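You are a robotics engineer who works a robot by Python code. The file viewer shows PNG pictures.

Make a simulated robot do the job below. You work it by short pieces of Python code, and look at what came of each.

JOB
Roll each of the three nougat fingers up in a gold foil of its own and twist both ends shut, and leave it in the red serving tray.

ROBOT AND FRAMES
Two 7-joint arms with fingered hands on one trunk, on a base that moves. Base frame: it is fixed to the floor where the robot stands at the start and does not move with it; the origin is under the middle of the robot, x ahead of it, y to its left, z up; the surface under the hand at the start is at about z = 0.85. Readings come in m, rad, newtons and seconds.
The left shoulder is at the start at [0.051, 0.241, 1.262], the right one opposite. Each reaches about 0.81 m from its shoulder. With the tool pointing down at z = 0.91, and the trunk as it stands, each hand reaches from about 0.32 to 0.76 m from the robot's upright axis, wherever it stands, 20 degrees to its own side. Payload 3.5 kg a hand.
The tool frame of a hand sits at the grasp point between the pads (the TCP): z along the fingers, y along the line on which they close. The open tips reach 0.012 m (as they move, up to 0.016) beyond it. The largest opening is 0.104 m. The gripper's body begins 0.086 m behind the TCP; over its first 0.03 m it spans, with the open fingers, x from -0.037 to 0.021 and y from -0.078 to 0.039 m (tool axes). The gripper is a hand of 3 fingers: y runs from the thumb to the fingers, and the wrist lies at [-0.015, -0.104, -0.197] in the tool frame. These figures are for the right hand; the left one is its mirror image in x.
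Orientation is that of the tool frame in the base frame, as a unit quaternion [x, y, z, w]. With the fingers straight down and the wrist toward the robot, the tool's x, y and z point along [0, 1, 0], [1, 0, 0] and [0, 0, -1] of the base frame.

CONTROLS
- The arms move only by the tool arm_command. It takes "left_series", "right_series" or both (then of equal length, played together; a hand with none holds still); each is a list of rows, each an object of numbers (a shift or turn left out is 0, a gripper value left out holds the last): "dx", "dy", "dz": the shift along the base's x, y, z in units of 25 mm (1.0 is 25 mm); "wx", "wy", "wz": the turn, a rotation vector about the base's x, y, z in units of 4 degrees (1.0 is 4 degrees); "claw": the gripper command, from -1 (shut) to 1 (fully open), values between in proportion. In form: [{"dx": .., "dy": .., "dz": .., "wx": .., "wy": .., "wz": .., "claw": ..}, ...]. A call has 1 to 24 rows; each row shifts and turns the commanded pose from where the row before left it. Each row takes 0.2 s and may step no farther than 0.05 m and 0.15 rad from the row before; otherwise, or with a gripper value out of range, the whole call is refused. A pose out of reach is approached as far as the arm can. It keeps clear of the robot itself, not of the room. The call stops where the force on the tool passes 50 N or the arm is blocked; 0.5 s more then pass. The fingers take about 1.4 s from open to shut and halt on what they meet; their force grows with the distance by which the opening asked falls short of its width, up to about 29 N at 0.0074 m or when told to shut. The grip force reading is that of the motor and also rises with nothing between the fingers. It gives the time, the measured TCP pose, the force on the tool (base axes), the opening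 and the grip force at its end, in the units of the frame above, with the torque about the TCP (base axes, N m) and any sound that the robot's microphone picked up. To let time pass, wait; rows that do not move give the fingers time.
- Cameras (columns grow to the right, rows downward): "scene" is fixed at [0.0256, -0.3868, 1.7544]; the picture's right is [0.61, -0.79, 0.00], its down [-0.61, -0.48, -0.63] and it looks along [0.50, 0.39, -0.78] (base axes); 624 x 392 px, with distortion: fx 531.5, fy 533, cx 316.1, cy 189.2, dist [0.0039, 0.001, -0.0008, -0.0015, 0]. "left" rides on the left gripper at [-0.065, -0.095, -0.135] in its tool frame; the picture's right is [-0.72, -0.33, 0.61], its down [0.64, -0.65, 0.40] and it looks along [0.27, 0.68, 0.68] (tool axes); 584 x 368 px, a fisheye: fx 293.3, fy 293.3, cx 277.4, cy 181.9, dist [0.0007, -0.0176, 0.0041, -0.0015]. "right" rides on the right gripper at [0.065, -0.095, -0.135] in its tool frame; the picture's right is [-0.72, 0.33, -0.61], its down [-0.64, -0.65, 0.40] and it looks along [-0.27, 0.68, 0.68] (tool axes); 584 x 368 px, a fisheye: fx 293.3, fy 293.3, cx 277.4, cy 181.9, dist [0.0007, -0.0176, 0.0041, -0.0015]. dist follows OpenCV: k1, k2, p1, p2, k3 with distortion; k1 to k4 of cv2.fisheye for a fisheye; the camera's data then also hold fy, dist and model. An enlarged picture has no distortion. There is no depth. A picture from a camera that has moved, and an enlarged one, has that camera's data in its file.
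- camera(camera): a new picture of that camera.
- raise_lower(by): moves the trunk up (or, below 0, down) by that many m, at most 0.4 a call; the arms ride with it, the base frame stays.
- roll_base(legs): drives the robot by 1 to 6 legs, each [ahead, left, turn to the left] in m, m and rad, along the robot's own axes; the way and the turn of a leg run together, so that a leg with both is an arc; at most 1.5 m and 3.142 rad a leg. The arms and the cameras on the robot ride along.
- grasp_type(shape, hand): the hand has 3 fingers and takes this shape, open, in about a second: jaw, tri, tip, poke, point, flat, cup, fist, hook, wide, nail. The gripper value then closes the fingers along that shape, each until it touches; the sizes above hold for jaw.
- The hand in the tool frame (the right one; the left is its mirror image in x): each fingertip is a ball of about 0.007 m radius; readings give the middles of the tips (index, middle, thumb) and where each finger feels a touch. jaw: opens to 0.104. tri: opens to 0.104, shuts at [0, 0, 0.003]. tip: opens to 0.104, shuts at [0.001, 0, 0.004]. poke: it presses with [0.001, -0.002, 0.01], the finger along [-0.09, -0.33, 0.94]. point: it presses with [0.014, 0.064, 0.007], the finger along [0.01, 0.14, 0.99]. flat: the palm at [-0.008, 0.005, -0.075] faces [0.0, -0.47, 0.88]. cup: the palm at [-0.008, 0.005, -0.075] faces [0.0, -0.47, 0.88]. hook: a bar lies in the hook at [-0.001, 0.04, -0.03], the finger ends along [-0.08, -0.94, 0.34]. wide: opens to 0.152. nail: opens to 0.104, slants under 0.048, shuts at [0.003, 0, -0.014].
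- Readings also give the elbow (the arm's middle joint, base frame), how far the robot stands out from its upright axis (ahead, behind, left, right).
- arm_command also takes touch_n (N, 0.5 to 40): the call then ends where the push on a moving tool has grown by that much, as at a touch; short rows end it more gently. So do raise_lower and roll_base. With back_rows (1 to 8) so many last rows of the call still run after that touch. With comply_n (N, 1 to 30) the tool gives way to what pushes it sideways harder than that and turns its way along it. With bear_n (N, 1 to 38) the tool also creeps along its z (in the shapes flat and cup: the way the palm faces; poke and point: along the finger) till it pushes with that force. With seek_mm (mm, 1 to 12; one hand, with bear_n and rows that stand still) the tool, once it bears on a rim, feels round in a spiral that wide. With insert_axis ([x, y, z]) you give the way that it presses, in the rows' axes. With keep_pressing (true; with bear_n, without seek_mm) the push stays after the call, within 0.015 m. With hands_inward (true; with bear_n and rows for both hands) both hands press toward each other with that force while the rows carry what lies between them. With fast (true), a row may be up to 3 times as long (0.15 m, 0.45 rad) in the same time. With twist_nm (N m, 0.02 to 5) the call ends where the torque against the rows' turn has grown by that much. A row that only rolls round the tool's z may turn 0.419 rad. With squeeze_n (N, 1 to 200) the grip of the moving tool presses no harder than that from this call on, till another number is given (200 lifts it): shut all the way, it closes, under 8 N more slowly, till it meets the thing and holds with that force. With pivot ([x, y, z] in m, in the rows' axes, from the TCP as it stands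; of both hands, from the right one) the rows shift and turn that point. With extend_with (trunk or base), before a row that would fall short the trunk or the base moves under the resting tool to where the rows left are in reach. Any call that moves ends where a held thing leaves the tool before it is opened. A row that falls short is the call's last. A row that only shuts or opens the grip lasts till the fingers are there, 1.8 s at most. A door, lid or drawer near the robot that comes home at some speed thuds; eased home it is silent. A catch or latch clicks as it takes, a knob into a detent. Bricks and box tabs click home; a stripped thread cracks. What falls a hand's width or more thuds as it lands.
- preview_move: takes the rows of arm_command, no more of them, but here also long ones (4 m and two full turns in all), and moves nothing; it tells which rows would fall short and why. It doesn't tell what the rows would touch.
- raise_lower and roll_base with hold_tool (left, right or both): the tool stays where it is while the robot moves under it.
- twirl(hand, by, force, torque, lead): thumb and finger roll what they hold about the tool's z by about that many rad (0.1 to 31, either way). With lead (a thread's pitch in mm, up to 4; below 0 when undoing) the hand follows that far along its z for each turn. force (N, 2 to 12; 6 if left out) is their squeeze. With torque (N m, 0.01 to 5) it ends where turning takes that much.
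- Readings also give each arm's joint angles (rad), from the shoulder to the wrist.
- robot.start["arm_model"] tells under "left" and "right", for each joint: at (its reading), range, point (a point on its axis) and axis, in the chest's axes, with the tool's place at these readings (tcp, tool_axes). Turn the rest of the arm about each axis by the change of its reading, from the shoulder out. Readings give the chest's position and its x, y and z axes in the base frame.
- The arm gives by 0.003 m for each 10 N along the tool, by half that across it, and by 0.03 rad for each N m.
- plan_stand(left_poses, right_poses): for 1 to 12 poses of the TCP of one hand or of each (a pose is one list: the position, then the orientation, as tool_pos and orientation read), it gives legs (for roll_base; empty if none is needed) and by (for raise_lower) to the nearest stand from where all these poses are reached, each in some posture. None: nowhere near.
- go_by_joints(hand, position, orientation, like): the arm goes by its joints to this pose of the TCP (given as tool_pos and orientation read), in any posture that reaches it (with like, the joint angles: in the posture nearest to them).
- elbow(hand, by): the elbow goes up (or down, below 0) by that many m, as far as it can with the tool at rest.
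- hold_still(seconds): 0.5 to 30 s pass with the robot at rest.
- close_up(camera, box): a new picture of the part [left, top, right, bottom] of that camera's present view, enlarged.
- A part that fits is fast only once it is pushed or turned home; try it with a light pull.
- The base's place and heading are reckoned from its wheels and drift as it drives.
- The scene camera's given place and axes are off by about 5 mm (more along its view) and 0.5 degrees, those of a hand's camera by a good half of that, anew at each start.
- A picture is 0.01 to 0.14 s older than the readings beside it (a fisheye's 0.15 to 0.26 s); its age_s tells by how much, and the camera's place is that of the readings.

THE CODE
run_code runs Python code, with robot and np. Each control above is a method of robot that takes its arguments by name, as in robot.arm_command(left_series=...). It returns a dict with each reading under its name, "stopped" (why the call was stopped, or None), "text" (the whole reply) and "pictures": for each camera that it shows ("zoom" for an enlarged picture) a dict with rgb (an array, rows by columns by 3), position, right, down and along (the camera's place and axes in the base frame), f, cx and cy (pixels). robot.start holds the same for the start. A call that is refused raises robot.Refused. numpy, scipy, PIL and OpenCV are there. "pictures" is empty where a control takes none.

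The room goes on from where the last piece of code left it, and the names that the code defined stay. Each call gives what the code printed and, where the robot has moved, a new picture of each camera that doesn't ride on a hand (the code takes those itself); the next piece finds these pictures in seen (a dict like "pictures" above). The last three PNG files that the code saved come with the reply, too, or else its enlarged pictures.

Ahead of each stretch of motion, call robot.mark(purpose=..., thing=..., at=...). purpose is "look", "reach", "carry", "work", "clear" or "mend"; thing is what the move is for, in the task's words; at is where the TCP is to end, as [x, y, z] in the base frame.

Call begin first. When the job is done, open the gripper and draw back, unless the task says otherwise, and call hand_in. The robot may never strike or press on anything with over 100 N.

Request:
begin()

```text
The code runs in /workdir/runs/start0.
time: 0.0
left_tool_pos: [0.5042, 0.2229, 1.13]
left_orientation: [0.707, 0.707, 0.0, 0.0]
left_ft_force: [-0.2, 0.7, -0.8]
left_moment: [0.02, 0.02, -0.01]
left_finger_gap: 0.1039
left_grip_force: 0.0
left_shape: jaw
left_fingertips: [[-0.0055, 0.0584, 0.0026], [0.0112, 0.0593, 0.0045], [0.0001, -0.0588, 0.0023]]
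left_joint angles: [0.984, 0.496, -0.4, 2.028, 0.614, -2.007, 0.607]
left_elbow: [0.277, 0.3723, 1.1139]
right_tool_pos: [0.4923, -0.1832, 1.114]
right_orientation: [0.707, 0.707, 0.001, 0.0]
right_ft_force: [1.0, 0.1, -0.7]
right_moment: [-0.03, 0.0, -0.02]
right_finger_gap: 0.1035
right_grip_force: 0.0
right_shape: jaw
right_fingertips: [[0.0056, 0.058, 0.0033], [-0.0105, 0.0591, 0.0043], [-0.0003, -0.0596, 0.0015]]
right_joint angles: [0.995, 0.469, -0.531, 2.08, 0.595, -2.007, 0.745]
right_elbow: [0.2829, -0.3639, 1.1101]
trunk travel left (down, up): [-0.358, 0.396]
robot x, y, heading: [0.0015, 0.0023, 0.005]
stands out: [0.581, 0.24, 0.446, 0.436]
chest position: [0.03, -0.001, 1.2645]
chest axes: [[0.9963, 0.0, -0.0857], [0.0, 1.0, 0.0], [0.0857, 0.0, 0.9963]]
at 0 s; pictures: scene
```

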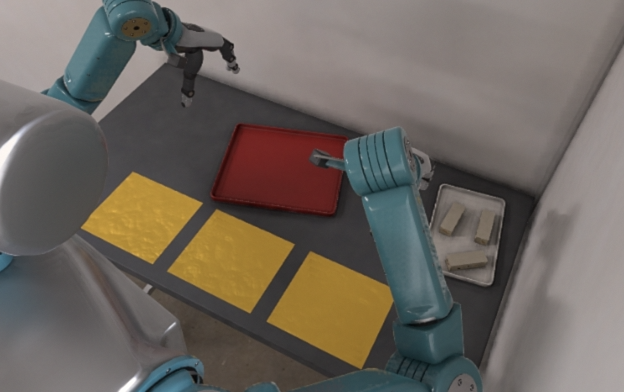

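```python
import numpy as np, json
from PIL import Image
print(robot.start.keys())
print(robot.start.get("text"))
print(robot.start["arm_model"])
p=robot.start["pictures"]["scene"]
print({k:v for k,v in p.items() if k!='rgb'})
L=robot.camera(camera="left"); R=robot.camera(camera="right")
print(L['text'])
for n,r in (("left",L),("right",R)):
    q=r['pictures'][n]
    print({k:v for k,v in q.items() if k!='rgb'})
    Image.fromarray(q['rgb']).resize((1168,736),Image.LANCZOS).save(f"{n}0.png")
Image.fromarray(p['rgb']).resize((1248,784),Image.LANCZOS).save("scene0.png")
```

```text
dict_keys(['stopped', 'text', 'time', 'left_tool_pos', 'left_orientation', 'left_ft_force', 'left_moment', 'left_finger_gap', 'left_grip_force', 'left_shape', 'left_fingertips', 'left_joint angles', 'left_elbow', 'right_tool_pos', 'right_orientation', 'right_ft_force', 'right_moment', 'right_finger_gap', 'right_grip_force', 'right_shape', 'right_fingertips', 'right_joint angles', 'right_elbow', 'trunk travel left (down, up)', 'robot x, y, heading', 'stands out', 'chest position', 'chest axes', 'pictures', 'arm_model'])
time: 0.0
left_tool_pos: [0.5042, 0.2229, 1.13]
left_orientation: [0.707, 0.707, 0.0, 0.0]
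left_ft_force: [-0.2, 0.7, -0.8]
left_moment: [0.02, 0.02, -0.01]
left_finger_gap: 0.1039
left_grip_force: 0.0
left_shape: jaw
left_fingertips: [[-0.0055, 0.0584, 0.0026], [0.0112, 0.0593, 0.0045], [0.0001, -0.0588, 0.0023]]
left_joint angles: [0.984, 0.496, -0.4, 2.028, 0.614, -2.007, 0.607]
left_elbow: [0.277, 0.3723, 1.1139]
right_tool_pos: [0.4923, -0.1832, 1.114]
right_orientation: [0.707, 0.707, 0.001, 0.0]
right_ft_force: [1.0, 0.1, -0.7]
right_moment: [-0.03, 0.0, -0.02]
right_finger_gap: 0.1035
right_grip_force: 0.0
right_shape: jaw
right_fingertips: [[0.0056, 0.058, 0.0033], [-0.0105, 0.0591, 0.0043], [-0.0003, -0.0596, 0.0015]]
right_joint angles: [0.995, 0.469, -0.531, 2.08, 0.595, -2.007, 0.745]
right_elbow: [0.2829, -0.3639, 1.1101]
trunk travel left (down, up): [-0.358, 0.396]
robot x, y, heading: [0.0015, 0.0023, 0.005]
stands out: [0.581, 0.24, 0.446, 0.436]
chest position: [0.03, -0.001, 1.2645]
chest axes: [[0.9963, 0.0, -0.0857], [0.0, 1.0, 0.0], [0.0857, 0.0, 0.9963]]
{'left': {'at': [0.98489, 0.49602, -0.39916, 2.02807, 0.61366, -2.00695, 0.60685], 'range': [[-1.15192, 2.96706], [-0.40143, 2.56563], [-2.56563, 2.56563], [0.03491, 2.51327], [-2.86234, 2.86234], [-2.00713, 2.00713], [-3.00197, 3.00197]], 'point': [[0.02, 0.1735, 0.0], [0.02, 0.2405, 0.0], [0.0863, 0.2836, -0.044], [0.2601, 0.3743, -0.1275], [0.3116, 0.3361, -0.0593], [0.3631, 0.2383, 0.0943], [0.3998, 0.2383, 0.0534]], 'axis': [[0.0, -1.0, 0.0], [0.5529, 0.0, 0.8332], [-0.7328, -0.476, 0.4863], [0.1505, -0.8103, -0.5664], [-0.2719, 0.5169, -0.8117], [-0.4243, -0.8215, -0.3809], [-0.668, 0.0, 0.7441]], 'slides': [False, False, False, False, False, False, False], 'tcp': [0.484, 0.2232, -0.0932], 'tool_axes': [[0.0, 1.0, 0.0], [0.9963, 0.0, 0.0857], [0.0857, 0.0, -0.9963]]}, 'right': {'at':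 [0.99484, 0.46949, -0.53058, 2.07991, 0.59586, -2.0073, 0.74456], 'range': [[-1.15192, 2.96706], [-0.40143, 2.56563], [-2.56563, 2.56563], [0.03491, 2.51327], [-2.86234, 2.86234], [-2.00713, 2.00713], [-3.00197, 3.00197]], 'point': [[0.02, -0.1735, 0.0], [0.02, -0.2405, 0.0], [0.0877, -0.2815, -0.0439], [0.2646, -0.364, -0.1293], [0.3116, -0.3143, -0.0654], [0.352, -0.1979, 0.0784], [0.3887, -0.1979, 0.0374]], 'axis': [[0.0, -1.0, 0.0], [-0.5446, 0.0, -0.8387], [0.7479, -0.4524, -0.4857], [-0.0517, -0.7692, 0.6369], [0.2132, 0.6146, 0.7595], [0.5047, -0.7349, 0.453], [0.6679, 0.0, -0.7442]], 'slides': [False, False, False, False, False, False, False], 'tcp': [0.4729, -0.1829, -0.1092], 'tool_axes': [[-0.0005, 1.0, -0.0004], [0.9963, 0.0006, 0.0855], [0.0855, -0.0004, -0.9963]]}}
{'position': array([ 0.0256, -0.3868,  1.7544]), 'right': array([ 0.6134, -0.7898,  0.    ]), 'down': array([-0.6145, -0.4773, -0.6282]), 'along': array([ 0.4961,  0.3853, -0.7781]), 'f': 531.5, 'cx': 316.1, 'cy': 189.2, 'fy': 533.0, 'dist': array([ 0.0039,  0.001 , -0.0008, -0.0015,  0.    ]), 'model': 'radial', 'age_s': 0.04}
taken
{'position': array([0.4095, 0.1586, 1.2627]), 'right': array([-0.3264, -0.7189, -0.6138]), 'down': array([-0.6528,  0.641 , -0.4037]), 'along': array([ 0.6836,  0.269 , -0.6785]), 'f': 293.3, 'cx': 277.4, 'cy': 181.9, 'fy': 293.3, 'dist': array([ 0.0007, -0.0176,  0.0041, -0.0015]), 'model': 'fisheye', 'age_s': 0.168}
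{'position': array([ 0.3992, -0.1188,  1.2495]), 'right': array([ 0.3257, -0.7185,  0.6144]), 'down': array([-0.6532, -0.6409, -0.4032]), 'along': array([ 0.6836, -0.2699, -0.6781]), 'f': 293.3, 'cx': 277.4, 'cy': 181.9, 'fy': 293.3, 'dist': array([ 0.0007, -0.0176,  0.0041, -0.0015]), 'model': 'fisheye', 'age_s': 0.182}
at 0 s; pictures: left0.png, right0.png, scene0.png
```

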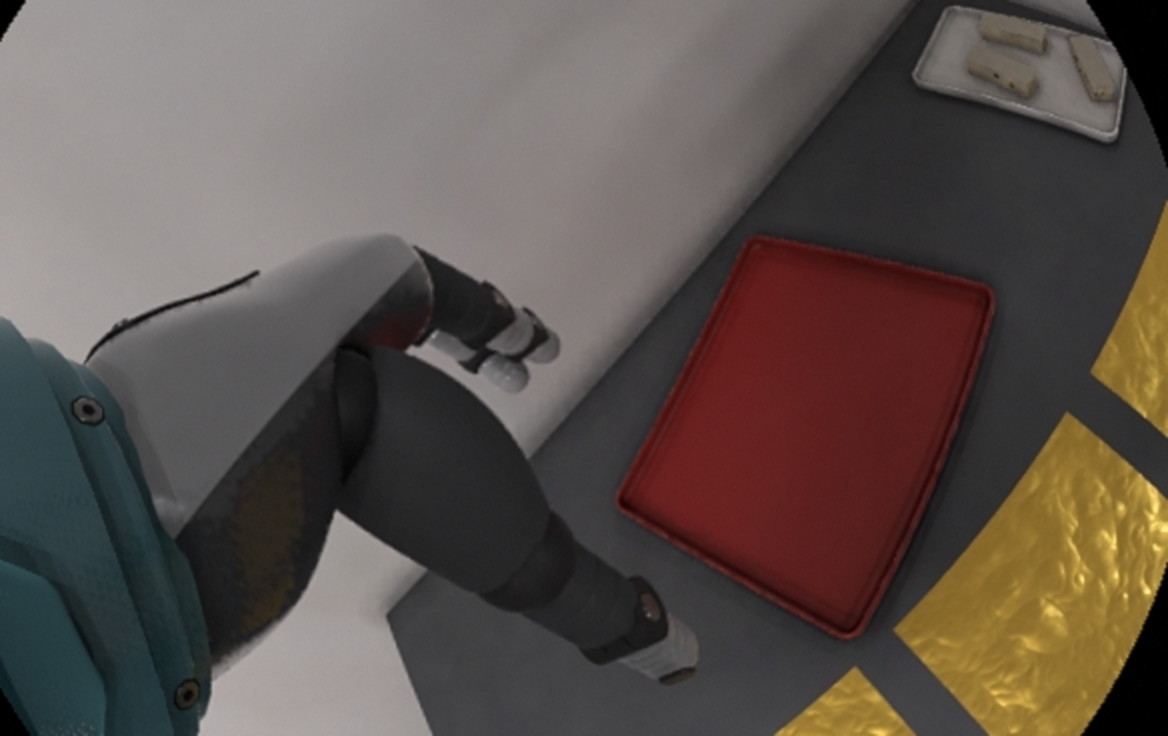

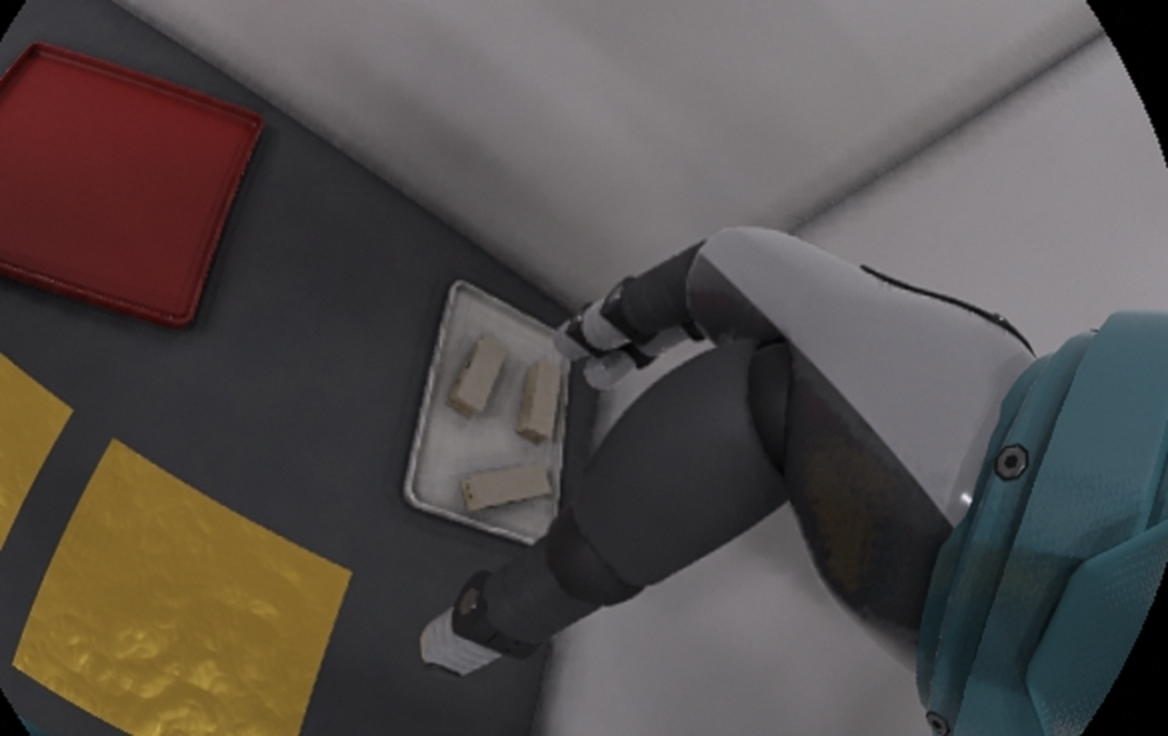

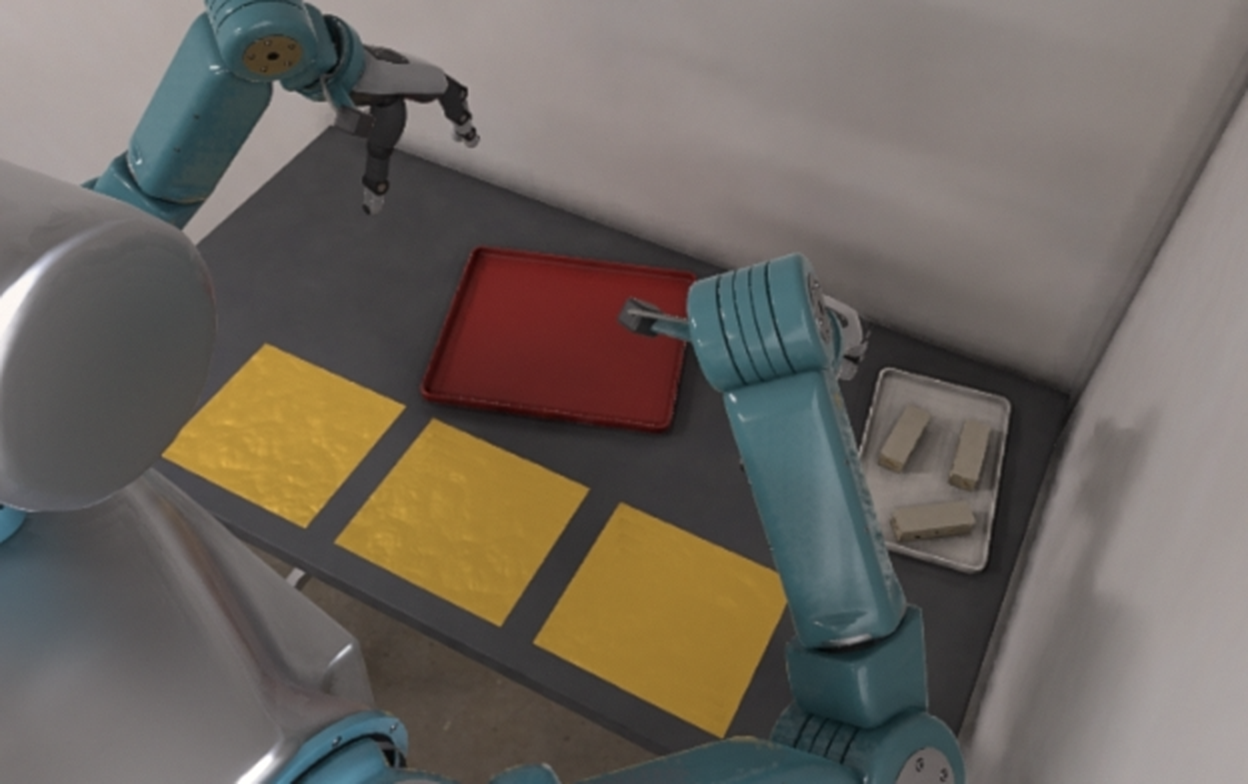

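```python
import cv2
from scipy.spatial.transform import Rotation as Rot
def ray(p,u,v):
    fx=p['f']; fy=p.get('fy',fx)
    K=np.array([[fx,0,p['cx']],[0,fy,p['cy']],[0,0,1.]])
    pt=np.array([[[u,v]]],float)
    m=p.get('model')
    if m=='fisheye': n=cv2.fisheye.undistortPoints(pt,K,np.array(p['dist'],float))[0,0]
    elif m=='radial': n=cv2.undistortPoints(pt,K,np.array(p['dist'],float))[0,0]
    else: n=np.array([(u-p['cx'])/fx,(v-p['cy'])/fy])
    d=n[0]*np.array(p['right'])+n[1]*np.array(p['down'])+np.array(p['along'])
    return np.array(p['position']),d/np.linalg.norm(d)
def hit(p,u,v,z=0.85):
    o,d=ray(p,u,v); return o+d*(z-o[2])/d[2]
def proj(p,X):
    X=np.atleast_2d(np.array(X,float))-np.array(p['position'])
    c=np.stack([X@np.array(p['right']),X@np.array(p['down']),X@np.array(p['along'])],1)
    fx=p['f']; fy=p.get('fy',fx)
    K=np.array([[fx,0,p['cx']],[0,fy,p['cy']],[0,0,1.]])
    m=p.get('model')
    if m=='fisheye': return cv2.fisheye.projectPoints(c[:,None,:],np.zeros(3),np.zeros(3),K,np.array(p['dist'],float))[0][:,0]
    if m=='radial': return cv2.projectPoints(c,np.zeros(3),np.zeros(3),K,np.array(p['dist'],float))[0][:,0]
    return np.stack([c[:,0]/c[:,2]*fx+p['cx'],c[:,1]/c[:,2]*fy+p['cy']],1)
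def tri(obs):
    A=np.zeros((3,3));b=np.zeros(3);rs=[]
    for p,u,v in obs:
        o,d=ray(p,u,v);M=np.eye(3)-np.outer(d,d);A+=M;b+=M@o;rs.append((o,M))
    X=np.linalg.solve(A,b)
    return X,[round(float(np.linalg.norm(M@(X-o))),4) for o,M in rs]
def zoom(cam,box,name=None):
    r=robot.close_up(camera=cam,box=[int(b) for b in box]); z=r['pictures']['zoom']
    if name: Image.fromarray(z['rgb']).save(name)
    return z
S0=p; L0=L['pictures']['left']; R0=R['pictures']['right']
z1=zoom('scene',[420,175,520,295],'z1.png'); print(z1['rgb'].shape,{k:v for k,v in z1.items() if k!='rgb'})
z2=zoom('scene',[70,160,310,325],'z2.png'); print(z2['rgb'].shape)
z3=zoom('right',[190,130,300,280],'z3.png'); print(z3['rgb'].shape)
np.set_printoptions(precision=4,suppress=True)
for nm,pts in dict(f1=[(266,344),(405,406),(305,526),(163,455)],f2=[(433,419),(588,487),(501,626),(335,542)],f3=[(621,502),(724,737),(534,641)],tray=[(475,249),(698,273),(668,430),(422,393)],ntray=[(884,368),(1012,398),(984,573)],table=[(335,128),(1072,394),(160,470),(660,745)]).items():
    print(nm,[hit(S0,(u-.5)/2,(v-.5)/2) for u,v in pts])
print(tri([(S0,(433-.5)/2,(419-.5)/2),(L0,(894-.5)/2,(630-.5)/2)]))
print(tri([(S0,(588-.5)/2,(487-.5)/2),(L0,(1067-.5)/2,(411-.5)/2),(R0,73/2,410/2)]))
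print(tri([(S0,(621-.5)/2,(502-.5)/2),(L0,(1091-.5)/2,(372-.5)/2),(R0,113/2,437/2)]))
print(tri([(S0,(534-.5)/2,(641-.5)/2),(R0,12/2,663/2)]))
```

```text
(388, 624, 3) {'position': array([ 0.0256, -0.3868,  1.7544]), 'right': array([ 0.6134, -0.7898,  0.    ]), 'down': array([-0.6145, -0.4773, -0.6282]), 'along': array([ 0.4961,  0.3853, -0.7781]), 'f': 1723.1, 'cx': -187.6, 'cy': 45.8, 'age_s': 0.04}
(388, 624, 3)
(584, 584, 3)
f1 [array([0.3896, 0.4163, 0.85  ]), array([0.4233, 0.2307, 0.85  ]), array([0.2584, 0.2015, 0.85  ]), array([0.2255, 0.3817, 0.85  ])]
f2 [array([0.4293, 0.1948, 0.85  ]), array([0.4639, 0.0108, 0.85  ]), array([ 0.2975, -0.0222,  0.85  ]), array([0.2642, 0.1648, 0.85  ])]
f3 [array([ 0.4704, -0.0265,  0.85  ]), array([ 0.3386, -0.2434,  0.85  ]), array([ 0.305 , -0.0559,  0.85  ])]
tray [array([0.6443, 0.3356, 0.85  ]), array([0.7773, 0.0987, 0.85  ]), array([ 0.5706, -0.0106,  0.85  ]), array([0.4471, 0.2289, 0.85  ])]
ntray [array([ 0.7844, -0.1485,  0.85  ]), array([ 0.8323, -0.2785,  0.85  ]), array([ 0.6204, -0.3494,  0.85  ])]
table [array([0.6983, 0.6431, 0.85  ]), array([ 0.8772, -0.3274,  0.85  ]), array([0.2121, 0.3686, 0.85  ]), array([ 0.2993, -0.204 ,  0.85  ])]
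(array([0.4335, 0.1958, 0.8459]), [0.0029, 0.0029])
(array([0.4699, 0.0102, 0.8483]), [0.0051, 0.0018, 0.0043])
(array([ 0.4766, -0.0252,  0.8472]), [0.0043, 0.0017, 0.0048])
(array([ 0.3104, -0.0513,  0.8338]), [0.0014, 0.0014])
at 0 s; pictures: z1.png, z2.png, z3.png
```

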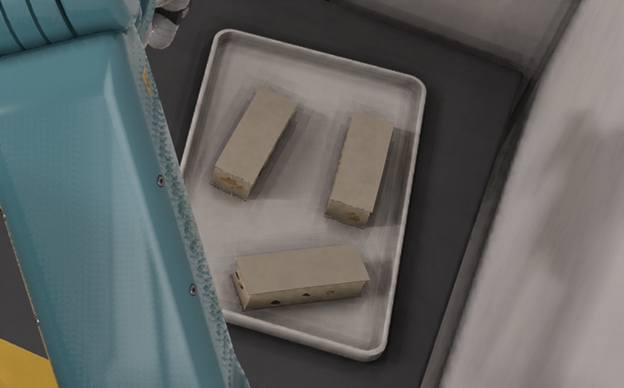

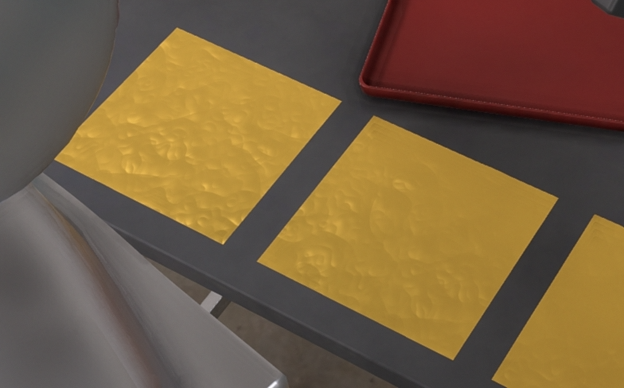

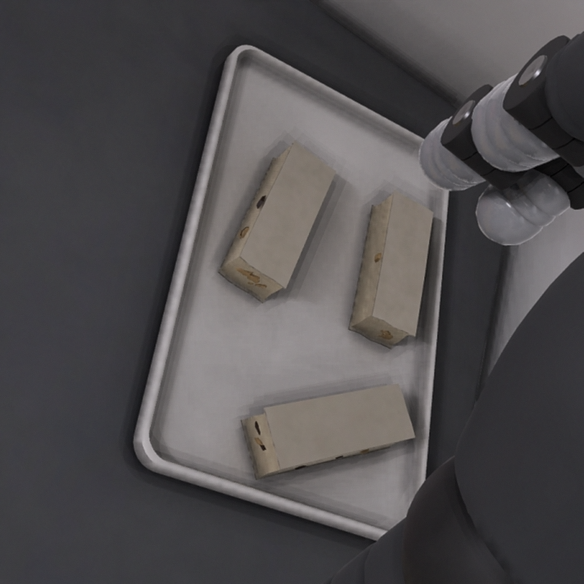

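```python
import time
z4=zoom('right',[0,200,190,368],'z4.png')
z5=zoom('left',[430,190,584,368],'z5.png')
z6=zoom('scene',[130,240,330,380],'z6.png')
```

```text
at 0 s; pictures: z4.png, z5.png, z6.png
```

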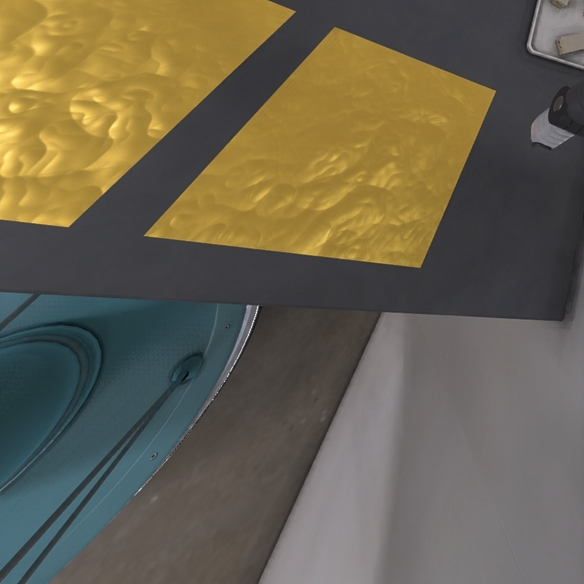

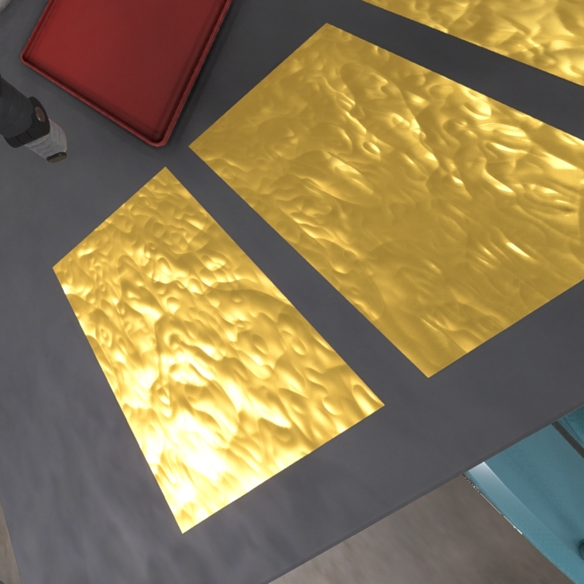

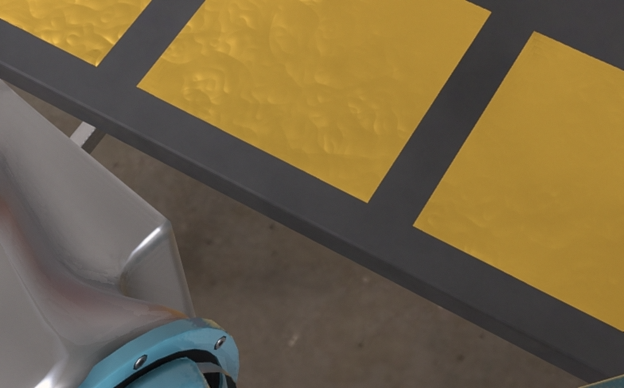

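```python
from scipy.optimize import least_squares
obs={ # name: list of (cam, picture, u, v)
'f1FL':[('s',z2,177,27),('l',z5,52,267)],'f1FR':[('s',z2,341,101),('l',z5,166,166)],'f1NR':[('s',z2,223,244),('l',z5,385,405)],'f1NL':[('s',z2,55,159),('l',z5,182,533)],
'f2FL':[('s',z2,374,115),('l',z5,188,147)],'f2FR':[('s',z2,558,198),('l',z5,327,23),('r',z4,296,12)],'f2NR':[('s',z2,454,360),('r',z4,70,227)],'f2NL':[('s',z2,257,261),('l',z5,429,378)],
'f3FL':[('s',z2,595,214),('r',z4,335,27)],'f3NL':[('s',z2,492,379),('r',z4,144,236)],'f3NR':[('s',S0,361.8,368.3),('r',z4,420,267)],'f3FR':[('r',z4,496,91)],
'A1':[('s',z1,235,257),('r',z3,264,407)],'A2':[('s',z1,359,244),('r',z3,400,384)],'A3':[('s',z1,370,279),('r',z3,415,437)],'A4':[('s',z1,248,295),('r',z3,279,470)],
'B1':[('s',z1,258,88),('r',z3,294,141)],'B2':[('s',z1,298,97),('r',z3,335,171)],'B3':[('s',z1,251,181),('r',z3,284,287)],'B4':[('s',z1,214,167),('r',z3,240,256)],
'C1':[('s',z1,353,111),('r',z3,393,192)],'C2':[('s',z1,394,120),('r',z3,433,212)],'C3':[('s',z1,372,211),('r',z3,415,336)],'C4':[('s',z1,331,199),('r',z3,372,316)],
'a4':[('s',z1,243,310),('r',z3,259,478)],
}
names=list(obs)
def corr(p,d):
    q=dict(p); Rm=Rot.from_rotvec(d[3:]).as_matrix()
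    q['position']=np.array(p['position'])+d[:3]
    for k in('right','down','along'): q[k]=Rm@np.array(p[k])
    return q
def unpack(x):
    cams={'s':x[0:6],'l':x[6:12],'r':x[12:18]}; zt,zn=x[18:20]
    P={}
    for i,n in enumerate(names):
        z=zt if n[0]=='f' else (zn if n[0] in 'ABC' else x[20])
        P[n]=np.array([x[21+2*i],x[22+2*i],z])
    return cams,P
def res(x):
    cams,P=unpack(x); r=[]
    for n in names:
        for c,pp,u,v in obs[n]: r+=list((proj(corr(pp,cams[c]),P[n])[0]-[u,v])/1.0)
    r+=list(cams['s']/np.array([.005]*3+[.006]*3))+list(cams['l']/np.array([.002]*3+[.004]*3))+list(cams['r']/np.array([.002]*3+[.004]*3))
    r.append((x[18]-0.85)/0.005)
    return np.array(r)
x0=np.zeros(21+2*len(names)); x0[18:21]=[.85,.875,.853]
for i,n in enumerate(names):
    c,pp,u,v=obs[n][0]; x0[21+2*i:23+2*i]=hit(pp,u,v,.85 if n[0] in'fa' else .875)[:2]
sol=least_squares(res,x0,x_scale=0.001)
CAM,P=unpack(sol.x); print(CAM,sol.x[18:21],np.sqrt(np.mean(sol.fun**2)))
for n in names: print(n,P[n])
for f in '123':
    a=P[f'f{f}FL']-P[f'f{f}NL'];b=P[f'f{f}FL']-P[f'f{f}FR']
    print(f,np.mean([P[f'f{f}{k}'] for k in('FL','FR','NL','NR')],0),np.linalg.norm(a),np.linalg.norm(b),np.degrees(np.arctan2(a[1],a[0])),np.degrees(np.arctan2(b[1],b[0]))-90)
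for n in 'ABC':
    q=[P[n+k] for k in '1234']; print(n,np.mean(q,0),[round(np.linalg.norm(q[i]-q[(i+1)%4]),4) for i in range(4)],[round(np.degrees(np.arctan2(*(q[(i+1)%4]-q[i])[1::-1])),1) for i in range(4)])
Sc=corr(S0,CAM['s']); Rc=corr(R0,CAM['r']); Lc=corr(L0,CAM['l'])
zt=sol.x[18]
print('edge',[hit(corr(z4,CAM['r']),u,v,zt) for u,v in [(0,291),(565,320)]],[hit(corr(z5,CAM['l']),u,v,zt) for u,v in [(270,582),(584,405)]])
print('wall corner',[hit(Sc,u/2,v/2,zt) for u,v in [(1072,394),(335,128),(985,690)]])
print('floor-wall',[hit(corr(z4,CAM['r']),u,v,0) for u,v in [(381,313),(260,582)]])
```

```text
{'s': array([ 0.0048,  0.0007,  0.001 , -0.0019, -0.0019, -0.0013]), 'l': array([ 0.0005,  0.0005,  0.0012, -0.0018, -0.0028, -0.0016]), 'r': array([-0.0013, -0.0006, -0.0012, -0.0019,  0.0025,  0.0021])} [0.849  0.8669 0.8493] 0.6320437505016157
f1FL [0.3982 0.4153 0.849 ]
f1FR [0.4313 0.2283 0.849 ]
f1NR [0.2653 0.1983 0.849 ]
f1NL [0.2321 0.3826 0.849 ]
f2FL [0.4377 0.1944 0.849 ]
f2FR [0.4712 0.0077 0.849 ]
f2NR [ 0.3051 -0.0236  0.849 ]
f2NL [0.2713 0.164  0.849 ]
f3FL [ 0.4779 -0.0273  0.849 ]
f3NL [ 0.3111 -0.0575  0.849 ]
f3NR [ 0.3459 -0.2433  0.849 ]
f3FR [ 0.5122 -0.2129  0.849 ]
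A1 [ 0.6265 -0.2502  0.8669]
A2 [ 0.6807 -0.3044  0.8669]
A3 [ 0.6626 -0.3216  0.8669]
A4 [ 0.6077 -0.2692  0.8669]
B1 [ 0.7511 -0.1985  0.8669]
B2 [ 0.7565 -0.2237  0.8669]
B3 [ 0.6811 -0.2312  0.8669]
B4 [ 0.6781 -0.2069  0.8669]
C1 [ 0.7708 -0.256   0.8669]
C2 [ 0.7797 -0.2806  0.8669]
C3 [ 0.7079 -0.3006  0.8669]
C4 [ 0.7004 -0.2761  0.8669]
a4 [ 0.6086 -0.2695  0.8493]
1 [0.3317 0.3061 0.849 ] 0.169279787396619 0.18996401361645487 11.168967341030019 10.044695542762696
2 [0.3713 0.0856 0.849 ] 0.16911603378094858 0.18974721383161325 10.362479454980308 10.174440312731875
3 [ 0.4118 -0.1353  0.849 ] 0.16944893761515287 0.18878725591115067 10.27631387240703 10.466193458716404
A [ 0.6444 -0.2863  0.8669] [np.float64(0.0766), np.float64(0.025), np.float64(0.0759), np.float64(0.0267)] [np.float64(-45.0), np.float64(-136.5), np.float64(136.3), np.float64(45.2)]
B [ 0.7167 -0.2151  0.8669] [np.float64(0.0258), np.float64(0.0758), np.float64(0.0245), np.float64(0.0735)] [np.float64(-77.9), np.float64(-174.3), np.float64(97.1), np.float64(6.6)]
C [ 0.7397 -0.2783  0.8669] [np.float64(0.0261), np.float64(0.0745), np.float64(0.0256), np.float64(0.0732)] [np.float64(-70.1), np.float64(-164.4), np.float64(107.0), np.float64(16.0)]
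edge [array([ 0.2766, -0.0279,  0.849 ]), array([ 0.3508, -0.425 ,  0.849 ])] [array([0.2119, 0.3339, 0.849 ]), array([0.2526, 0.1087, 0.849 ])]
wall corner [array([ 0.8867, -0.33  ,  0.849 ]), array([0.7069, 0.6413, 0.849 ]), array([ 0.5227, -0.4044,  0.849 ])]
floor-wall [array([ 0.1338, -0.4741,  0.    ]), array([-0.2106, -0.5413,  0.    ])]
at 0 s; pictures: none, as the robot has not moved
```

```python
AM=robot.start['arm_model']
TH=np.radians(10.35); U=np.array([np.cos(TH),np.sin(TH),0]); V=np.array([-np.sin(TH),np.cos(TH),0]); Z=np.array([0,0,1.])
RT=np.stack([U,V,Z],1)   # table frame -> base frame
def T2B(p): return RT@np.array(p,float)
def B2T(p): return RT.T@np.array(p,float)
def rotm(a,t):
    K=np.array([[0,-a[2],a[1]],[a[2],0,-a[0]],[-a[1],a[0],0]]); return np.eye(3)+np.sin(t)*K+(1-np.cos(t))*K@K
MD={}
for h in('left','right'):
    m=AM[h]; ax=np.array(m['axis']); ax/=np.linalg.norm(ax,axis=1)[:,None]
    MD[h]=dict(at=np.array(m['at']),rg=np.array(m['range']),pt=np.array(m['point']),ax=ax,tcp=np.array(m['tcp']),R=Rot.from_matrix(np.array(m['tool_axes']).T).as_matrix())
def fk(h,q,ch):
    m=MD[h]; Rr=ch[1].copy(); t=ch[0].copy(); pts=[];axs=[]
    for i in range(7):
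        pts.append(Rr@m['pt'][i]+t); axs.append(Rr@m['ax'][i])
        Ri=rotm(m['ax'][i],q[i]-m['at'][i]); t=t+Rr@(m['pt'][i]-Ri@m['pt'][i]); Rr=Rr@Ri
    return Rr@m['tcp']+t,Rr@m['R'],np.array(pts),np.array(axs)
def chest_of(r): return np.array(r['chest position']),Rot.from_matrix(np.array(r['chest axes']).T).as_matrix()
CH0=chest_of(robot.start)
def chest_at(u,v,yaw=0,dz=0):  # stand in table frame, result in base frame
    Rz=rotm(Z,TH+yaw); return T2B([u,v,0])+Rz@np.array([0.0285,-0.002,1.2645+dz]),Rz@CH0[1]
def ik(h,p,Rd,ch,q0,it=60,marg=0.03,qref=None,w=0.0):
    m=MD[h]; q=np.array(q0,float); lo=m['rg'][:,0]+marg; hi=m['rg'][:,1]-marg; q=np.clip(q,lo,hi)
    for k in range(it):
        pp,RR,pts,axs=fk(h,q,ch)
        e=np.r_[p-pp,0.3*Rot.from_matrix(Rd@RR.T).as_rotvec()]
        if np.linalg.norm(e)<2e-4 and (w==0 or k>15): break
        J=np.r_[np.cross(axs,pp-pts).T,0.3*axs.T]
        free=np.ones(7,bool)
        for _ in range(3):
            Jf=J*free; Ji=Jf.T@np.linalg.inv(Jf@Jf.T+2e-4*np.eye(6)); dq=Ji@e
            if w and k<it-15: dq+=(np.eye(7)-Ji@Jf)@(w*(qref-q)*free)
            bad=((q<=lo+1e-9)&(dq<0))|((q>=hi-1e-9)&(dq>0))
            if not (bad&free).any(): break
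            free&=~bad
        s=np.abs(dq).max()
        if s>0.3: dq*=0.3/s
        q=np.clip(q+dq*free,lo,hi)
    pp,RR,pts,axs=fk(h,q,ch)
    return q,np.linalg.norm(np.r_[p-pp,0.3*Rot.from_matrix(Rd@RR.T).as_rotvec()]),pts
def Rdown(yaw=0,pitch=0,roll=0):
    # tool down, y along table u turned by yaw (deg); pitch>0: z tilts toward +y heading; roll>0: z tilts to the left
    R0_=np.array([[0,1,0],[1,0,0],[0,0,-1.]]).T
    return RT@rotm(Z,np.radians(yaw))@rotm(np.array([1.,0,0]),np.radians(roll))@rotm(np.array([0,1.,0]),-np.radians(pitch))@R0_
def quat(Rm): return [float(x) for x in Rot.from_matrix(Rm).as_quat()]
for h in MD: print(fk(h,robot.start[h+'_joint angles'],CH0)[0],fk(h,robot.start[h+'_joint angles'],CH0)[2][3],robot.start[h+'_elbow'])
NOU={n:B2T(np.mean([P[n+k] for k in '1234'],0)) for n in 'ABC'}
NANG={'A':-44.5-10.35,'B':6.2-10.35,'C':15.8-10.35}
FO={f:B2T(np.mean([P[f'f{f}{k}'] for k in('FL','FR','NL','NR')],0)) for f in '123'}
print(NOU,FO)
rng=np.random.default_rng(0)
def sols(h,p,Rd,ch,n=25):
    out=[]
    for i in range(n):
        q0=MD[h]['at']+rng.normal(0,.6,7) if i else MD[h]['at']
        q,e,pts=ik(h,p,Rd,ch,q0)
        if e<1e-3: out.append((q,B2T(pts[3])))
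    return out
for st in [(0,0.0),(0.0,0.04),(0.03,0.03)]:
    ch=chest_at(*st); print('stand',st)
    for n in 'ABC':
        for nm,yaw in (('len',NANG[n]),('wid+',NANG[n]+90),('wid-',NANG[n]-90)):
            s=sols('right',T2B([*NOU[n][:2],.865]),Rdown(yaw),ch,10)
            print(n,nm,round(yaw),len(s),(min(x[1][1] for x in s).round(3),max(x[1][1] for x in s).round(3)) if s else '')
```

```text
[0.504  0.222  1.1295] [0.2781 0.3733 1.115 ] [0.277, 0.3723, 1.1139]
[ 0.4919 -0.1837  1.1153] [ 0.2826 -0.3649  1.113 ] [0.2829, -0.3639, 1.1101]
{'A': array([ 0.5824, -0.3974,  0.8669]), 'B': array([ 0.6664, -0.3403,  0.8669]), 'C': array([ 0.6777, -0.4067,  0.8669])} {'1': array([0.3813, 0.2416, 0.849 ]), '2': array([0.3807, 0.0175, 0.849 ]), '3': array([ 0.3808, -0.207 ,  0.849 ])}
stand (0, 0.0)
A len -55 10 (np.float64(-0.422), np.float64(-0.366))
A wid+ 35 10 (np.float64(-0.444), np.float64(-0.309))
A wid- -145 0 
B len -4 10 (np.float64(-0.372), np.float64(-0.276))
B wid+ 86 0 
B wid- -94 0 
C len 5 0 
C wid+ 95 0 
C wid- -85 0 
stand (0.0, 0.04)
A len -55 10 (np.float64(-0.38), np.float64(-0.319))
A wid+ 35 10 (np.float64(-0.385), np.float64(-0.35))
A wid- -145 0 
B len -4 10 (np.float64(-0.338), np.float64(-0.259))
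B wid+ 86 0 
B wid- -94 0 
C len 5 0 
C wid+ 95 0 
C wid- -85 0 
stand (0.03, 0.03)
A len -55 10 (np.float64(-0.425), np.float64(-0.264))
A wid+ 35 10 (np.float64(-0.446), np.float64(-0.355))
A wid- -145 0 
B len -4 10 (np.float64(-0.386), np.float64(-0.265))
B wid+ 86 0 
B wid- -94 0 
C len 5 10 (np.float64(-0.353), np.float64(-0.33))
C wid+ 95 0 
C wid- -85 0
at 0 s; pictures: none, as the robot has not moved
```

```python
z1c=corr(z1,CAM['s']); z3c=corr(z3,CAM['r'])
print('ntray corners',[B2T(tri([(z1c,*a),(z3c,*b)])[0]) for a,b in [((218,31),(240,46))]],[B2T(hit(z1c,u,v,0.86)) for u,v in [(218,31),(424,80),(381,359)]],B2T(hit(z3c,137,465,.86)))
for st in [(0.03,0.04),(0.04,0.06),(0.05,0.08)]:
    ch=chest_at(*st); print('stand',st)
    for n,pos,yaw,roll in [('A',NOU['A'],NANG['A'],0),('Aw',NOU['A'],NANG['A']+90,-20),('B',NOU['B'],NANG['B'],0),('C',NOU['C'],NANG['C'],-15),
        ('f3-',FO['3'],-90,0),('f3+',FO['3'],90,0),('f3w',FO['3'],0,-20),('f2',FO['2'],90,0),('f2r',FO['2'],90,-15),('f1',FO['1'],90,0),('f1r',FO['1'],90,-15)]:
        s=sols('right',T2B([*pos[:2],.865]),Rdown(yaw,0,roll),ch,10)
        if s:
            s.sort(key=lambda x:x[1][1]); 
            print(n,len(s),s[0][1].round(3),s[-1][1].round(3),'wrist',B2T(fk('right',s[0][0],ch)[2][5]).round(3),s[len(s)//2][0].round(2))
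        else: print(n,'none')
print(robot.plan_stand(right_poses=[list(T2B([*NOU['C'][:2],.865]))+quat(Rdown(NANG['C'],0,-15)),list(T2B([*FO['1'][:2],.865]))+quat(Rdown(90))]))
```

```text
ntray corners [array([ 0.7461, -0.29  ,  0.8557])] [array([ 0.7414, -0.2906,  0.86  ]), array([ 0.7642, -0.4247,  0.86  ]), array([ 0.5486, -0.4565,  0.86  ])] [ 0.5281 -0.3187  0.86  ]
stand (0.03, 0.04)
A 10 [ 0.275 -0.417  1.18 ] [ 0.251 -0.227  1.015] wrist [ 0.51  -0.321  1.062] [ 0.63  0.6  -0.45  1.34  0.13 -1.41  1.2 ]
Aw 10 [ 0.218 -0.457  1.176] [ 0.217 -0.295  1.01 ] wrist [ 0.466 -0.414  1.055] [ 0.52  0.86 -0.45  1.36  1.   -0.8  -0.64]
B 10 [ 0.298 -0.38   1.153] [ 0.304 -0.237  1.063] wrist [ 0.561 -0.348  1.062] [ 0.84  0.5  -0.44  0.95  0.59 -0.93  0.12]
C 10 [ 0.309 -0.37   1.159] [ 0.307 -0.288  1.083] wrist [ 0.57  -0.38   1.059] [ 0.93  0.52 -0.5   0.75  0.57 -0.81 -0.2 ]
f3- 4 [ 0.104 -0.134  0.969] [ 0.098 -0.093  0.981] wrist [ 0.366 -0.103  1.062] [ 0.06 -0.31 -0.13  1.99 -1.02 -1.89  1.3 ]
f3+ 9 [ 0.184 -0.467  1.16 ] [ 0.126 -0.37   1.015] wrist [ 0.396 -0.312  1.062] [ 0.3   0.91 -0.48  1.87  1.47 -1.27 -1.13]
f3w 9 [ 0.206 -0.421  1.097] [ 0.059 -0.314  0.982] wrist [ 0.276 -0.154  1.055] [ 0.29  0.78 -0.93  2.3  -0.11 -1.66  0.92]
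f2 10 [ 0.292 -0.344  1.102] [ 0.152 -0.189  0.969] wrist [ 0.396 -0.087  1.062] [ 0.61  0.45 -0.97  1.86  1.04 -1.22 -0.58]
f2r 9 [ 0.267 -0.355  1.081] [ 0.155 -0.277  0.979] wrist [ 0.344 -0.087  1.059] [ 1.53  0.48 -2.19  2.04  0.46 -0.5   0.55]
f1 10 [ 0.332 -0.131  1.113] [ 0.262 -0.108  1.041] wrist [0.396 0.137 1.062] [ 0.89 -0.17 -1.3   1.23  0.94 -1.02 -0.36]
f1r 10 [ 0.317 -0.14   1.087] [ 0.175 -0.078  1.004] wrist [0.345 0.137 1.059] [ 0.83 -0.13 -1.38  1.42  0.58 -1.   -0.21]
stand (0.04, 0.06)
A 10 [ 0.246 -0.396  1.118] [ 0.232 -0.351  1.056] wrist [ 0.51  -0.321  1.062] [ 0.67  0.75 -0.61  1.36  0.28 -1.37  1.3 ]
Aw 10 [ 0.223 -0.444  1.191] [ 0.212 -0.305  1.015] wrist [ 0.466 -0.414  1.055] [ 0.52  0.94 -0.51  1.35  1.1  -0.74 -0.67]
B 10 [ 0.318 -0.37   1.199] [ 0.328 -0.194  1.077] wrist [ 0.561 -0.348  1.062] [ 0.78  0.49 -0.3   0.98  0.55 -0.97  0.03]
C 10 [ 0.321 -0.361  1.185] [ 0.299 -0.317  1.092] wrist [ 0.57  -0.38   1.059] [ 0.97  0.64 -0.76  0.77  0.77 -0.75 -0.13]
f3- 8 [ 0.299 -0.363  1.141] [ 0.104 -0.125  0.966] wrist [ 0.366 -0.103  1.062] [ 1.15  0.73 -1.71  2.05  0.9  -1.98  2.97]
f3+ 10 [ 0.18  -0.455  1.167] [ 0.128 -0.293  0.983] wrist [ 0.396 -0.312  1.062] [ 0.13  0.75 -0.17  1.88  1.36 -1.5  -1.21]
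f3w 10 [ 0.207 -0.418  1.114] [ 0.023 -0.239  0.972] wrist [ 0.276 -0.154  1.055] [ 0.2   0.84 -0.86  2.34 -0.11 -1.61  0.91]
f2 10 [ 0.278 -0.34   1.086] [ 0.151 -0.182  0.966] wrist [ 0.396 -0.087  1.062] [ 0.57  0.51 -0.93  1.92  1.05 -1.23 -0.59]
f2r 10 [ 0.244 -0.348  1.062] [ 0.143 -0.262  0.976] wrist [ 0.344 -0.087  1.059] [ 0.38  0.52 -0.86  2.09  0.74 -1.17 -0.65]
f1 8 [ 0.334 -0.134  1.091] [ 0.2   -0.056  1.011] wrist [0.396 0.137 1.062] [ 0.71 -0.15 -1.11  1.36  0.77 -1.18 -0.44]
f1r 10 [ 0.323 -0.142  1.075] [ 0.172 -0.073  0.993] wrist [0.345 0.137 1.059] [ 0.54 -0.15 -1.09  1.54  0.39 -1.18 -0.49]
stand (0.05, 0.08)
A 10 [ 0.26  -0.398  1.161] [ 0.232 -0.31   1.034] wrist [ 0.51  -0.321  1.062] [ 1.76  0.8  -2.53  1.38 -2.17  0.82 -1.11]
Aw 10 [ 0.22  -0.43   1.187] [ 0.19  -0.37   1.062] wrist [ 0.466 -0.414  1.055] [ 0.63  1.08 -0.78  1.33  1.28 -0.59 -0.66]
B 10 [ 0.295 -0.362  1.146] [ 0.306 -0.233  1.054] wrist [ 0.561 -0.348  1.062] [ 0.77  0.58 -0.37  1.    0.65 -0.94  0.04]
C 10 [ 0.309 -0.353  1.156] [ 0.302 -0.307  1.091] wrist [ 0.57  -0.38   1.059] [ 0.9   0.62 -0.54  0.79  0.7  -0.79 -0.26]
f3- 9 [ 0.292 -0.361  1.141] [ 0.103 -0.055  0.98 ] wrist [ 0.366 -0.103  1.062] [ 1.17  0.8  -1.75  2.1   0.88 -1.94  2.97]
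f3+ 9 [ 0.185 -0.444  1.191] [ 0.131 -0.269  0.981] wrist [ 0.396 -0.312  1.062] [ 0.36  1.17 -0.7   1.88  1.7  -1.05 -1.25]
f3w 10 [ 0.191 -0.413  1.119] [ 0.009 -0.145  0.974] wrist [ 0.276 -0.154  1.056] [ 0.01  0.83 -0.65  2.37 -0.14 -1.54  0.81]
f2 9 [ 0.279 -0.339  1.095] [ 0.142 -0.153  0.963] wrist [ 0.396 -0.087  1.062] [ 0.46  0.53 -0.81  1.98  1.04 -1.29 -0.65]
f2r 8 [ 0.256 -0.351  1.086] [ 0.078 -0.077  0.973] wrist [ 0.344 -0.087  1.059] [ 0.45  0.66 -0.97  2.15  0.77 -1.06 -0.56]
f1 9 [ 0.36  -0.136  1.111] [ 0.229 -0.079  1.002] wrist [0.396 0.137 1.062] [ 0.73 -0.06 -1.17  1.48  0.8  -1.17 -0.37]
f1r 10 [ 0.319 -0.142  1.056] [ 0.2   -0.091  0.986] wrist [0.345 0.137 1.059] [ 1.15  0.01 -1.76  1.64  0.65 -0.84  0.23]
{'stopped': None, 'text': 'legs: [[0.0, 0.0, 0.262]]\nby: -0.2', 'legs': [[0.0, 0.0, 0.262]], 'by': -0.2, 'pictures': {}}
at 0 s; pictures: scene
```

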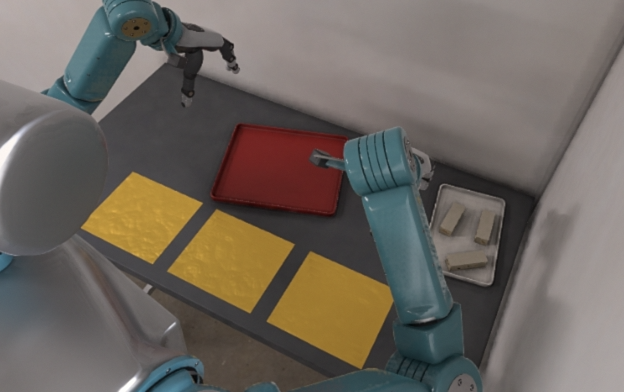

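```python
from scipy.spatial.transform import Slerp
ST={'r':robot.start}
def upd(r):
    if 'left_tool_pos' in r: ST['r']=r
    return r
def pose(h):
    r=ST['r']; return np.array(r[h+'_tool_pos']),Rot.from_quat(r[h+'_orientation']).as_matrix()
def show(r=None,hs=('left','right')):
    r=r or ST['r']; print('t',r['time'],'stopped',r['stopped'])
    for h in hs:
        Rm=Rot.from_quat(r[h+'_orientation']).as_matrix()
        print(' ',h,'T',B2T(r[h+'_tool_pos']).round(4),'y',B2T(Rm[:,1]).round(2),'z',B2T(Rm[:,2]).round(2),'F',B2T(r[h+'_ft_force']).round(1),'gap',r[h+'_finger_gap'],'grip',r[h+'_grip_force'],'elb',B2T(r[h+'_elbow']).round(3),'q',r[h+'_joint angles'])
    known=('time','left_','right_','trunk','robot x','stands','chest')
    ex=[l for l in r['text'].split('\n') if not l.startswith(known) or 'touch' in l]
    if ex: print('  ',ex)
def leg_to(u,v,yaw=0):
    x,y,th=ST['r']['robot x, y, heading']; tgt=T2B([u,v,0]); dth=TH+yaw-th
    d=rotm(Z,-th)@(tgt-np.array([x,y,0]))
    if abs(dth)>1e-4:
        Vm=np.array([[np.sin(dth),-(1-np.cos(dth))],[1-np.cos(dth),np.sin(dth)]])/dth; a=np.linalg.solve(Vm,d[:2])
    else: a=d[:2]
    return [float(a[0]),float(a[1]),float(dth)]
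ch=chest_at(0.04,0.10)
for n,yaw,roll in [('A',NANG['A'],0),('B',NANG['B'],0),('C',NANG['C'],-15)]:
    s=sols('right',T2B([*NOU[n][:2],.865]),Rdown(yaw,0,roll),ch,6); print(n,len(s),s[0][0].round(2) if s else '')
robot.mark(purpose='reach',thing='nougat finger',at=[float(x) for x in T2B([*NOU['A'][:2],.865])])
r=upd(robot.roll_base(legs=[leg_to(0.04,0.10)])); print(r['text']); show()
```

```text
A 6 [ 0.59  0.67 -0.34  1.28  0.18 -1.32  1.08]
B 6 [ 0.86  0.59 -0.44  0.84  0.75 -0.88 -0.04]
C 6 [ 1.01  0.57 -0.53  0.54  0.78 -0.72 -0.44]
time: 1.7
left_tool_pos: [0.4786, 0.4112, 1.1308]
left_orientation: [0.642, 0.767, 0.0, 0.0]
left_ft_force: [-0.4, -0.3, 0.0]
left_moment: [-0.02, 0.01, 0.01]
left_finger_gap: 0.1039
left_grip_force: 0.0
left_shape: jaw
left_fingertips: [[-0.0055, 0.0584, 0.0026], [0.0112, 0.0593, 0.0045], [0.0001, -0.0588, 0.0023]]
left_joint angles: [0.984, 0.496, -0.4, 2.028, 0.614, -2.007, 0.607]
left_elbow: [0.2288, 0.5208, 1.1153]
right_tool_pos: [0.5366, 0.008, 1.1146]
right_orientation: [0.642, 0.767, 0.0, 0.0]
right_ft_force: [0.0, -0.3, 0.2]
right_moment: [0.01, -0.03, -0.03]
right_finger_gap: 0.1035
right_grip_force: 0.1
right_shape: jaw
right_fingertips: [[0.0056, 0.058, 0.0033], [-0.0105, 0.0591, 0.0043], [-0.0003, -0.0596, 0.0015]]
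right_joint angles: [0.995, 0.469, -0.531, 2.08, 0.595, -2.007, 0.745]
right_elbow: [0.3621, -0.2036, 1.1119]
trunk travel left (down, up): [-0.358, 0.396]
robot x, y, heading: [0.0203, 0.105, 0.176]
stands out: [0.581, 0.24, 0.445, 0.436]
chest position: [0.0511, 0.1083, 1.2629]
chest axes: [[0.981, 0.174, -0.0855], [-0.1746, 0.9846, 0.0004], [0.0843, 0.0145, 0.9963]]
t 1.7 stopped None
  left T [0.5447 0.3185 1.1308] y [ 1. -0.  0.] z [ 0.  0. -1.] F [-0.4 -0.2  0. ] gap 0.1039 grip 0.0 elb [0.319 0.471 1.115] q [0.984, 0.496, -0.4, 2.028, 0.614, -2.007, 0.607]
  right T [ 0.5293 -0.0885  1.1146] y [ 1. -0.  0.] z [ 0.  0. -1.] F [-0.1 -0.3  0.2] gap 0.1035 grip 0.1 elb [ 0.32  -0.265  1.112] q [0.995, 0.469, -0.531, 2.08, 0.595, -2.007, 0.745]
at 2 s; pictures: scene
```

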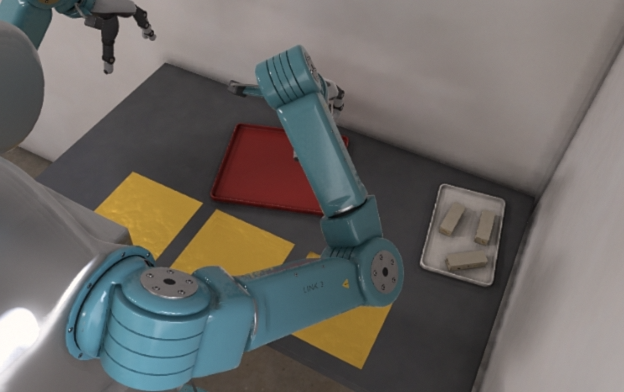

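```python
def claw(g): return float(np.clip(2*g/0.104-1,-1,1))
def mkrows(h,wps,step=0.04,ang=0.13,start=None,counts=None):
    # wps: list of (pos in table frame, R in base frame or None, gap or None[, n rows])
    p0,R0_=start or pose(h); rows=[]; g0=ST.get('g'+h,0.104)
    for k,w in enumerate(wps):
        p1=T2B(w[0]) if w[0] is not None else p0; R1=w[1] if w[1] is not None else R0_; g1=w[2] if len(w)>2 else None
        rv=Rot.from_matrix(R1@R0_.T).as_rotvec()
        n=max(1,int(np.ceil(np.linalg.norm(p1-p0)/step)),int(np.ceil(np.linalg.norm(rv)/ang)))
        if len(w)>3: n=w[3]
        if counts: n=counts[k]
        for i in range(n):
            d=(p1-p0)/n/0.025; a=np.degrees(rv/n)/4
            row=dict(dx=float(d[0]),dy=float(d[1]),dz=float(d[2]),wx=float(a[0]),wy=float(a[1]),wz=float(a[2]))
            if g1 is not None: row['claw']=claw(g0+(g1-g0)*(i+1)/n)
            rows.append(row)
        p0,R0_=p1,R1
        if g1 is not None: g0=g1
    return rows,g0
def series(left=None,right=None,step=0.04,ang=0.13):
    kw={};gs={}
    for h,w in(('left',left),('right',right)):
        if w: kw[h+'_series'],gs[h]=mkrows(h,w,step,ang)
    n=max(len(v) for v in kw.values())
    for v in kw.values(): v+=[dict(dx=0.0)]*(n-len(v))
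    return kw,gs
def prev(left=None,right=None,step=0.04,ang=0.13):
    kw,gs=series(left,right,step,ang); r=robot.preview_move(**kw); print('preview',max(len(v) for v in kw.values()),'rows:',r['text']); return r
def go(left=None,right=None,step=0.04,ang=0.13,quiet=False,**opt):
    kw,gs=series(left,right,step,ang); n=max(len(v) for v in kw.values())
    for i in range(0,n,24):
        r=upd(robot.arm_command(**{k:v[i:i+24] for k,v in kw.items()},**opt))
        if r['stopped']: break
    for h,g in gs.items(): ST['g'+h]=g
    if not quiet: show(r,tuple(gs))
    return r
def mark(purpose,thing,atT): robot.mark(purpose=purpose,thing=thing,at=[round(float(x),4) for x in T2B(atT)])
def cam(h,name=None,scale=2):
    q=robot.camera(camera=h)['pictures'][h]
    if name: Image.fromarray(q['rgb']).resize((q['rgb'].shape[1]*scale,q['rgb'].shape[0]*scale),Image.LANCZOS).save(name)
    return q
def zoomat(h,ptT,half,name=None,aspect=1.0):
    q=cam(h); u,v=proj(q,T2B(ptT))[0]; H,W=q['rgb'].shape[:2]
    b=[max(0,u-half*aspect),max(0,v-half),min(W,u+half*aspect),min(H,v+half)]
    return zoom(h,b,name)
RA=Rdown(32,0,-20)
pA=np.array([NOU['A'][0],NOU['A'][1],0.864])
w=[(pA+[-0.005,0.015,0.065],RA,0.042)]
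prev(right=w+[(pA,RA)])
mark('reach','nougat finger',pA)
r=go(right=w,step=0.035)
za=zoomat('right',pA+[0.04,0.02,0],90,'a.png'); q=cam('right','b.png')
```

```text
preview 11 rows: every row is in reach
right fingertips at the last pose, as now bent (base frame): [[0.684, -0.243, 0.859], [0.696, -0.254, 0.864], [0.601, -0.326, 0.862]]
t 4.4 stopped None
  right T [ 0.5766 -0.3812  0.9288] y [ 0.85  0.53 -0.  ] z [ 0.18 -0.29 -0.94] F [-0.3  0.1  0.5] gap 0.0426 grip 0.0 elb [ 0.183 -0.398  1.128] q [0.536, 1.047, -0.443, 1.468, 1.105, -0.86, -0.557]
   ["right joints allow a turn about the tool's z of: [3.316, -1.396]"]
at 4 s; pictures: scene, a.png, b.png
```

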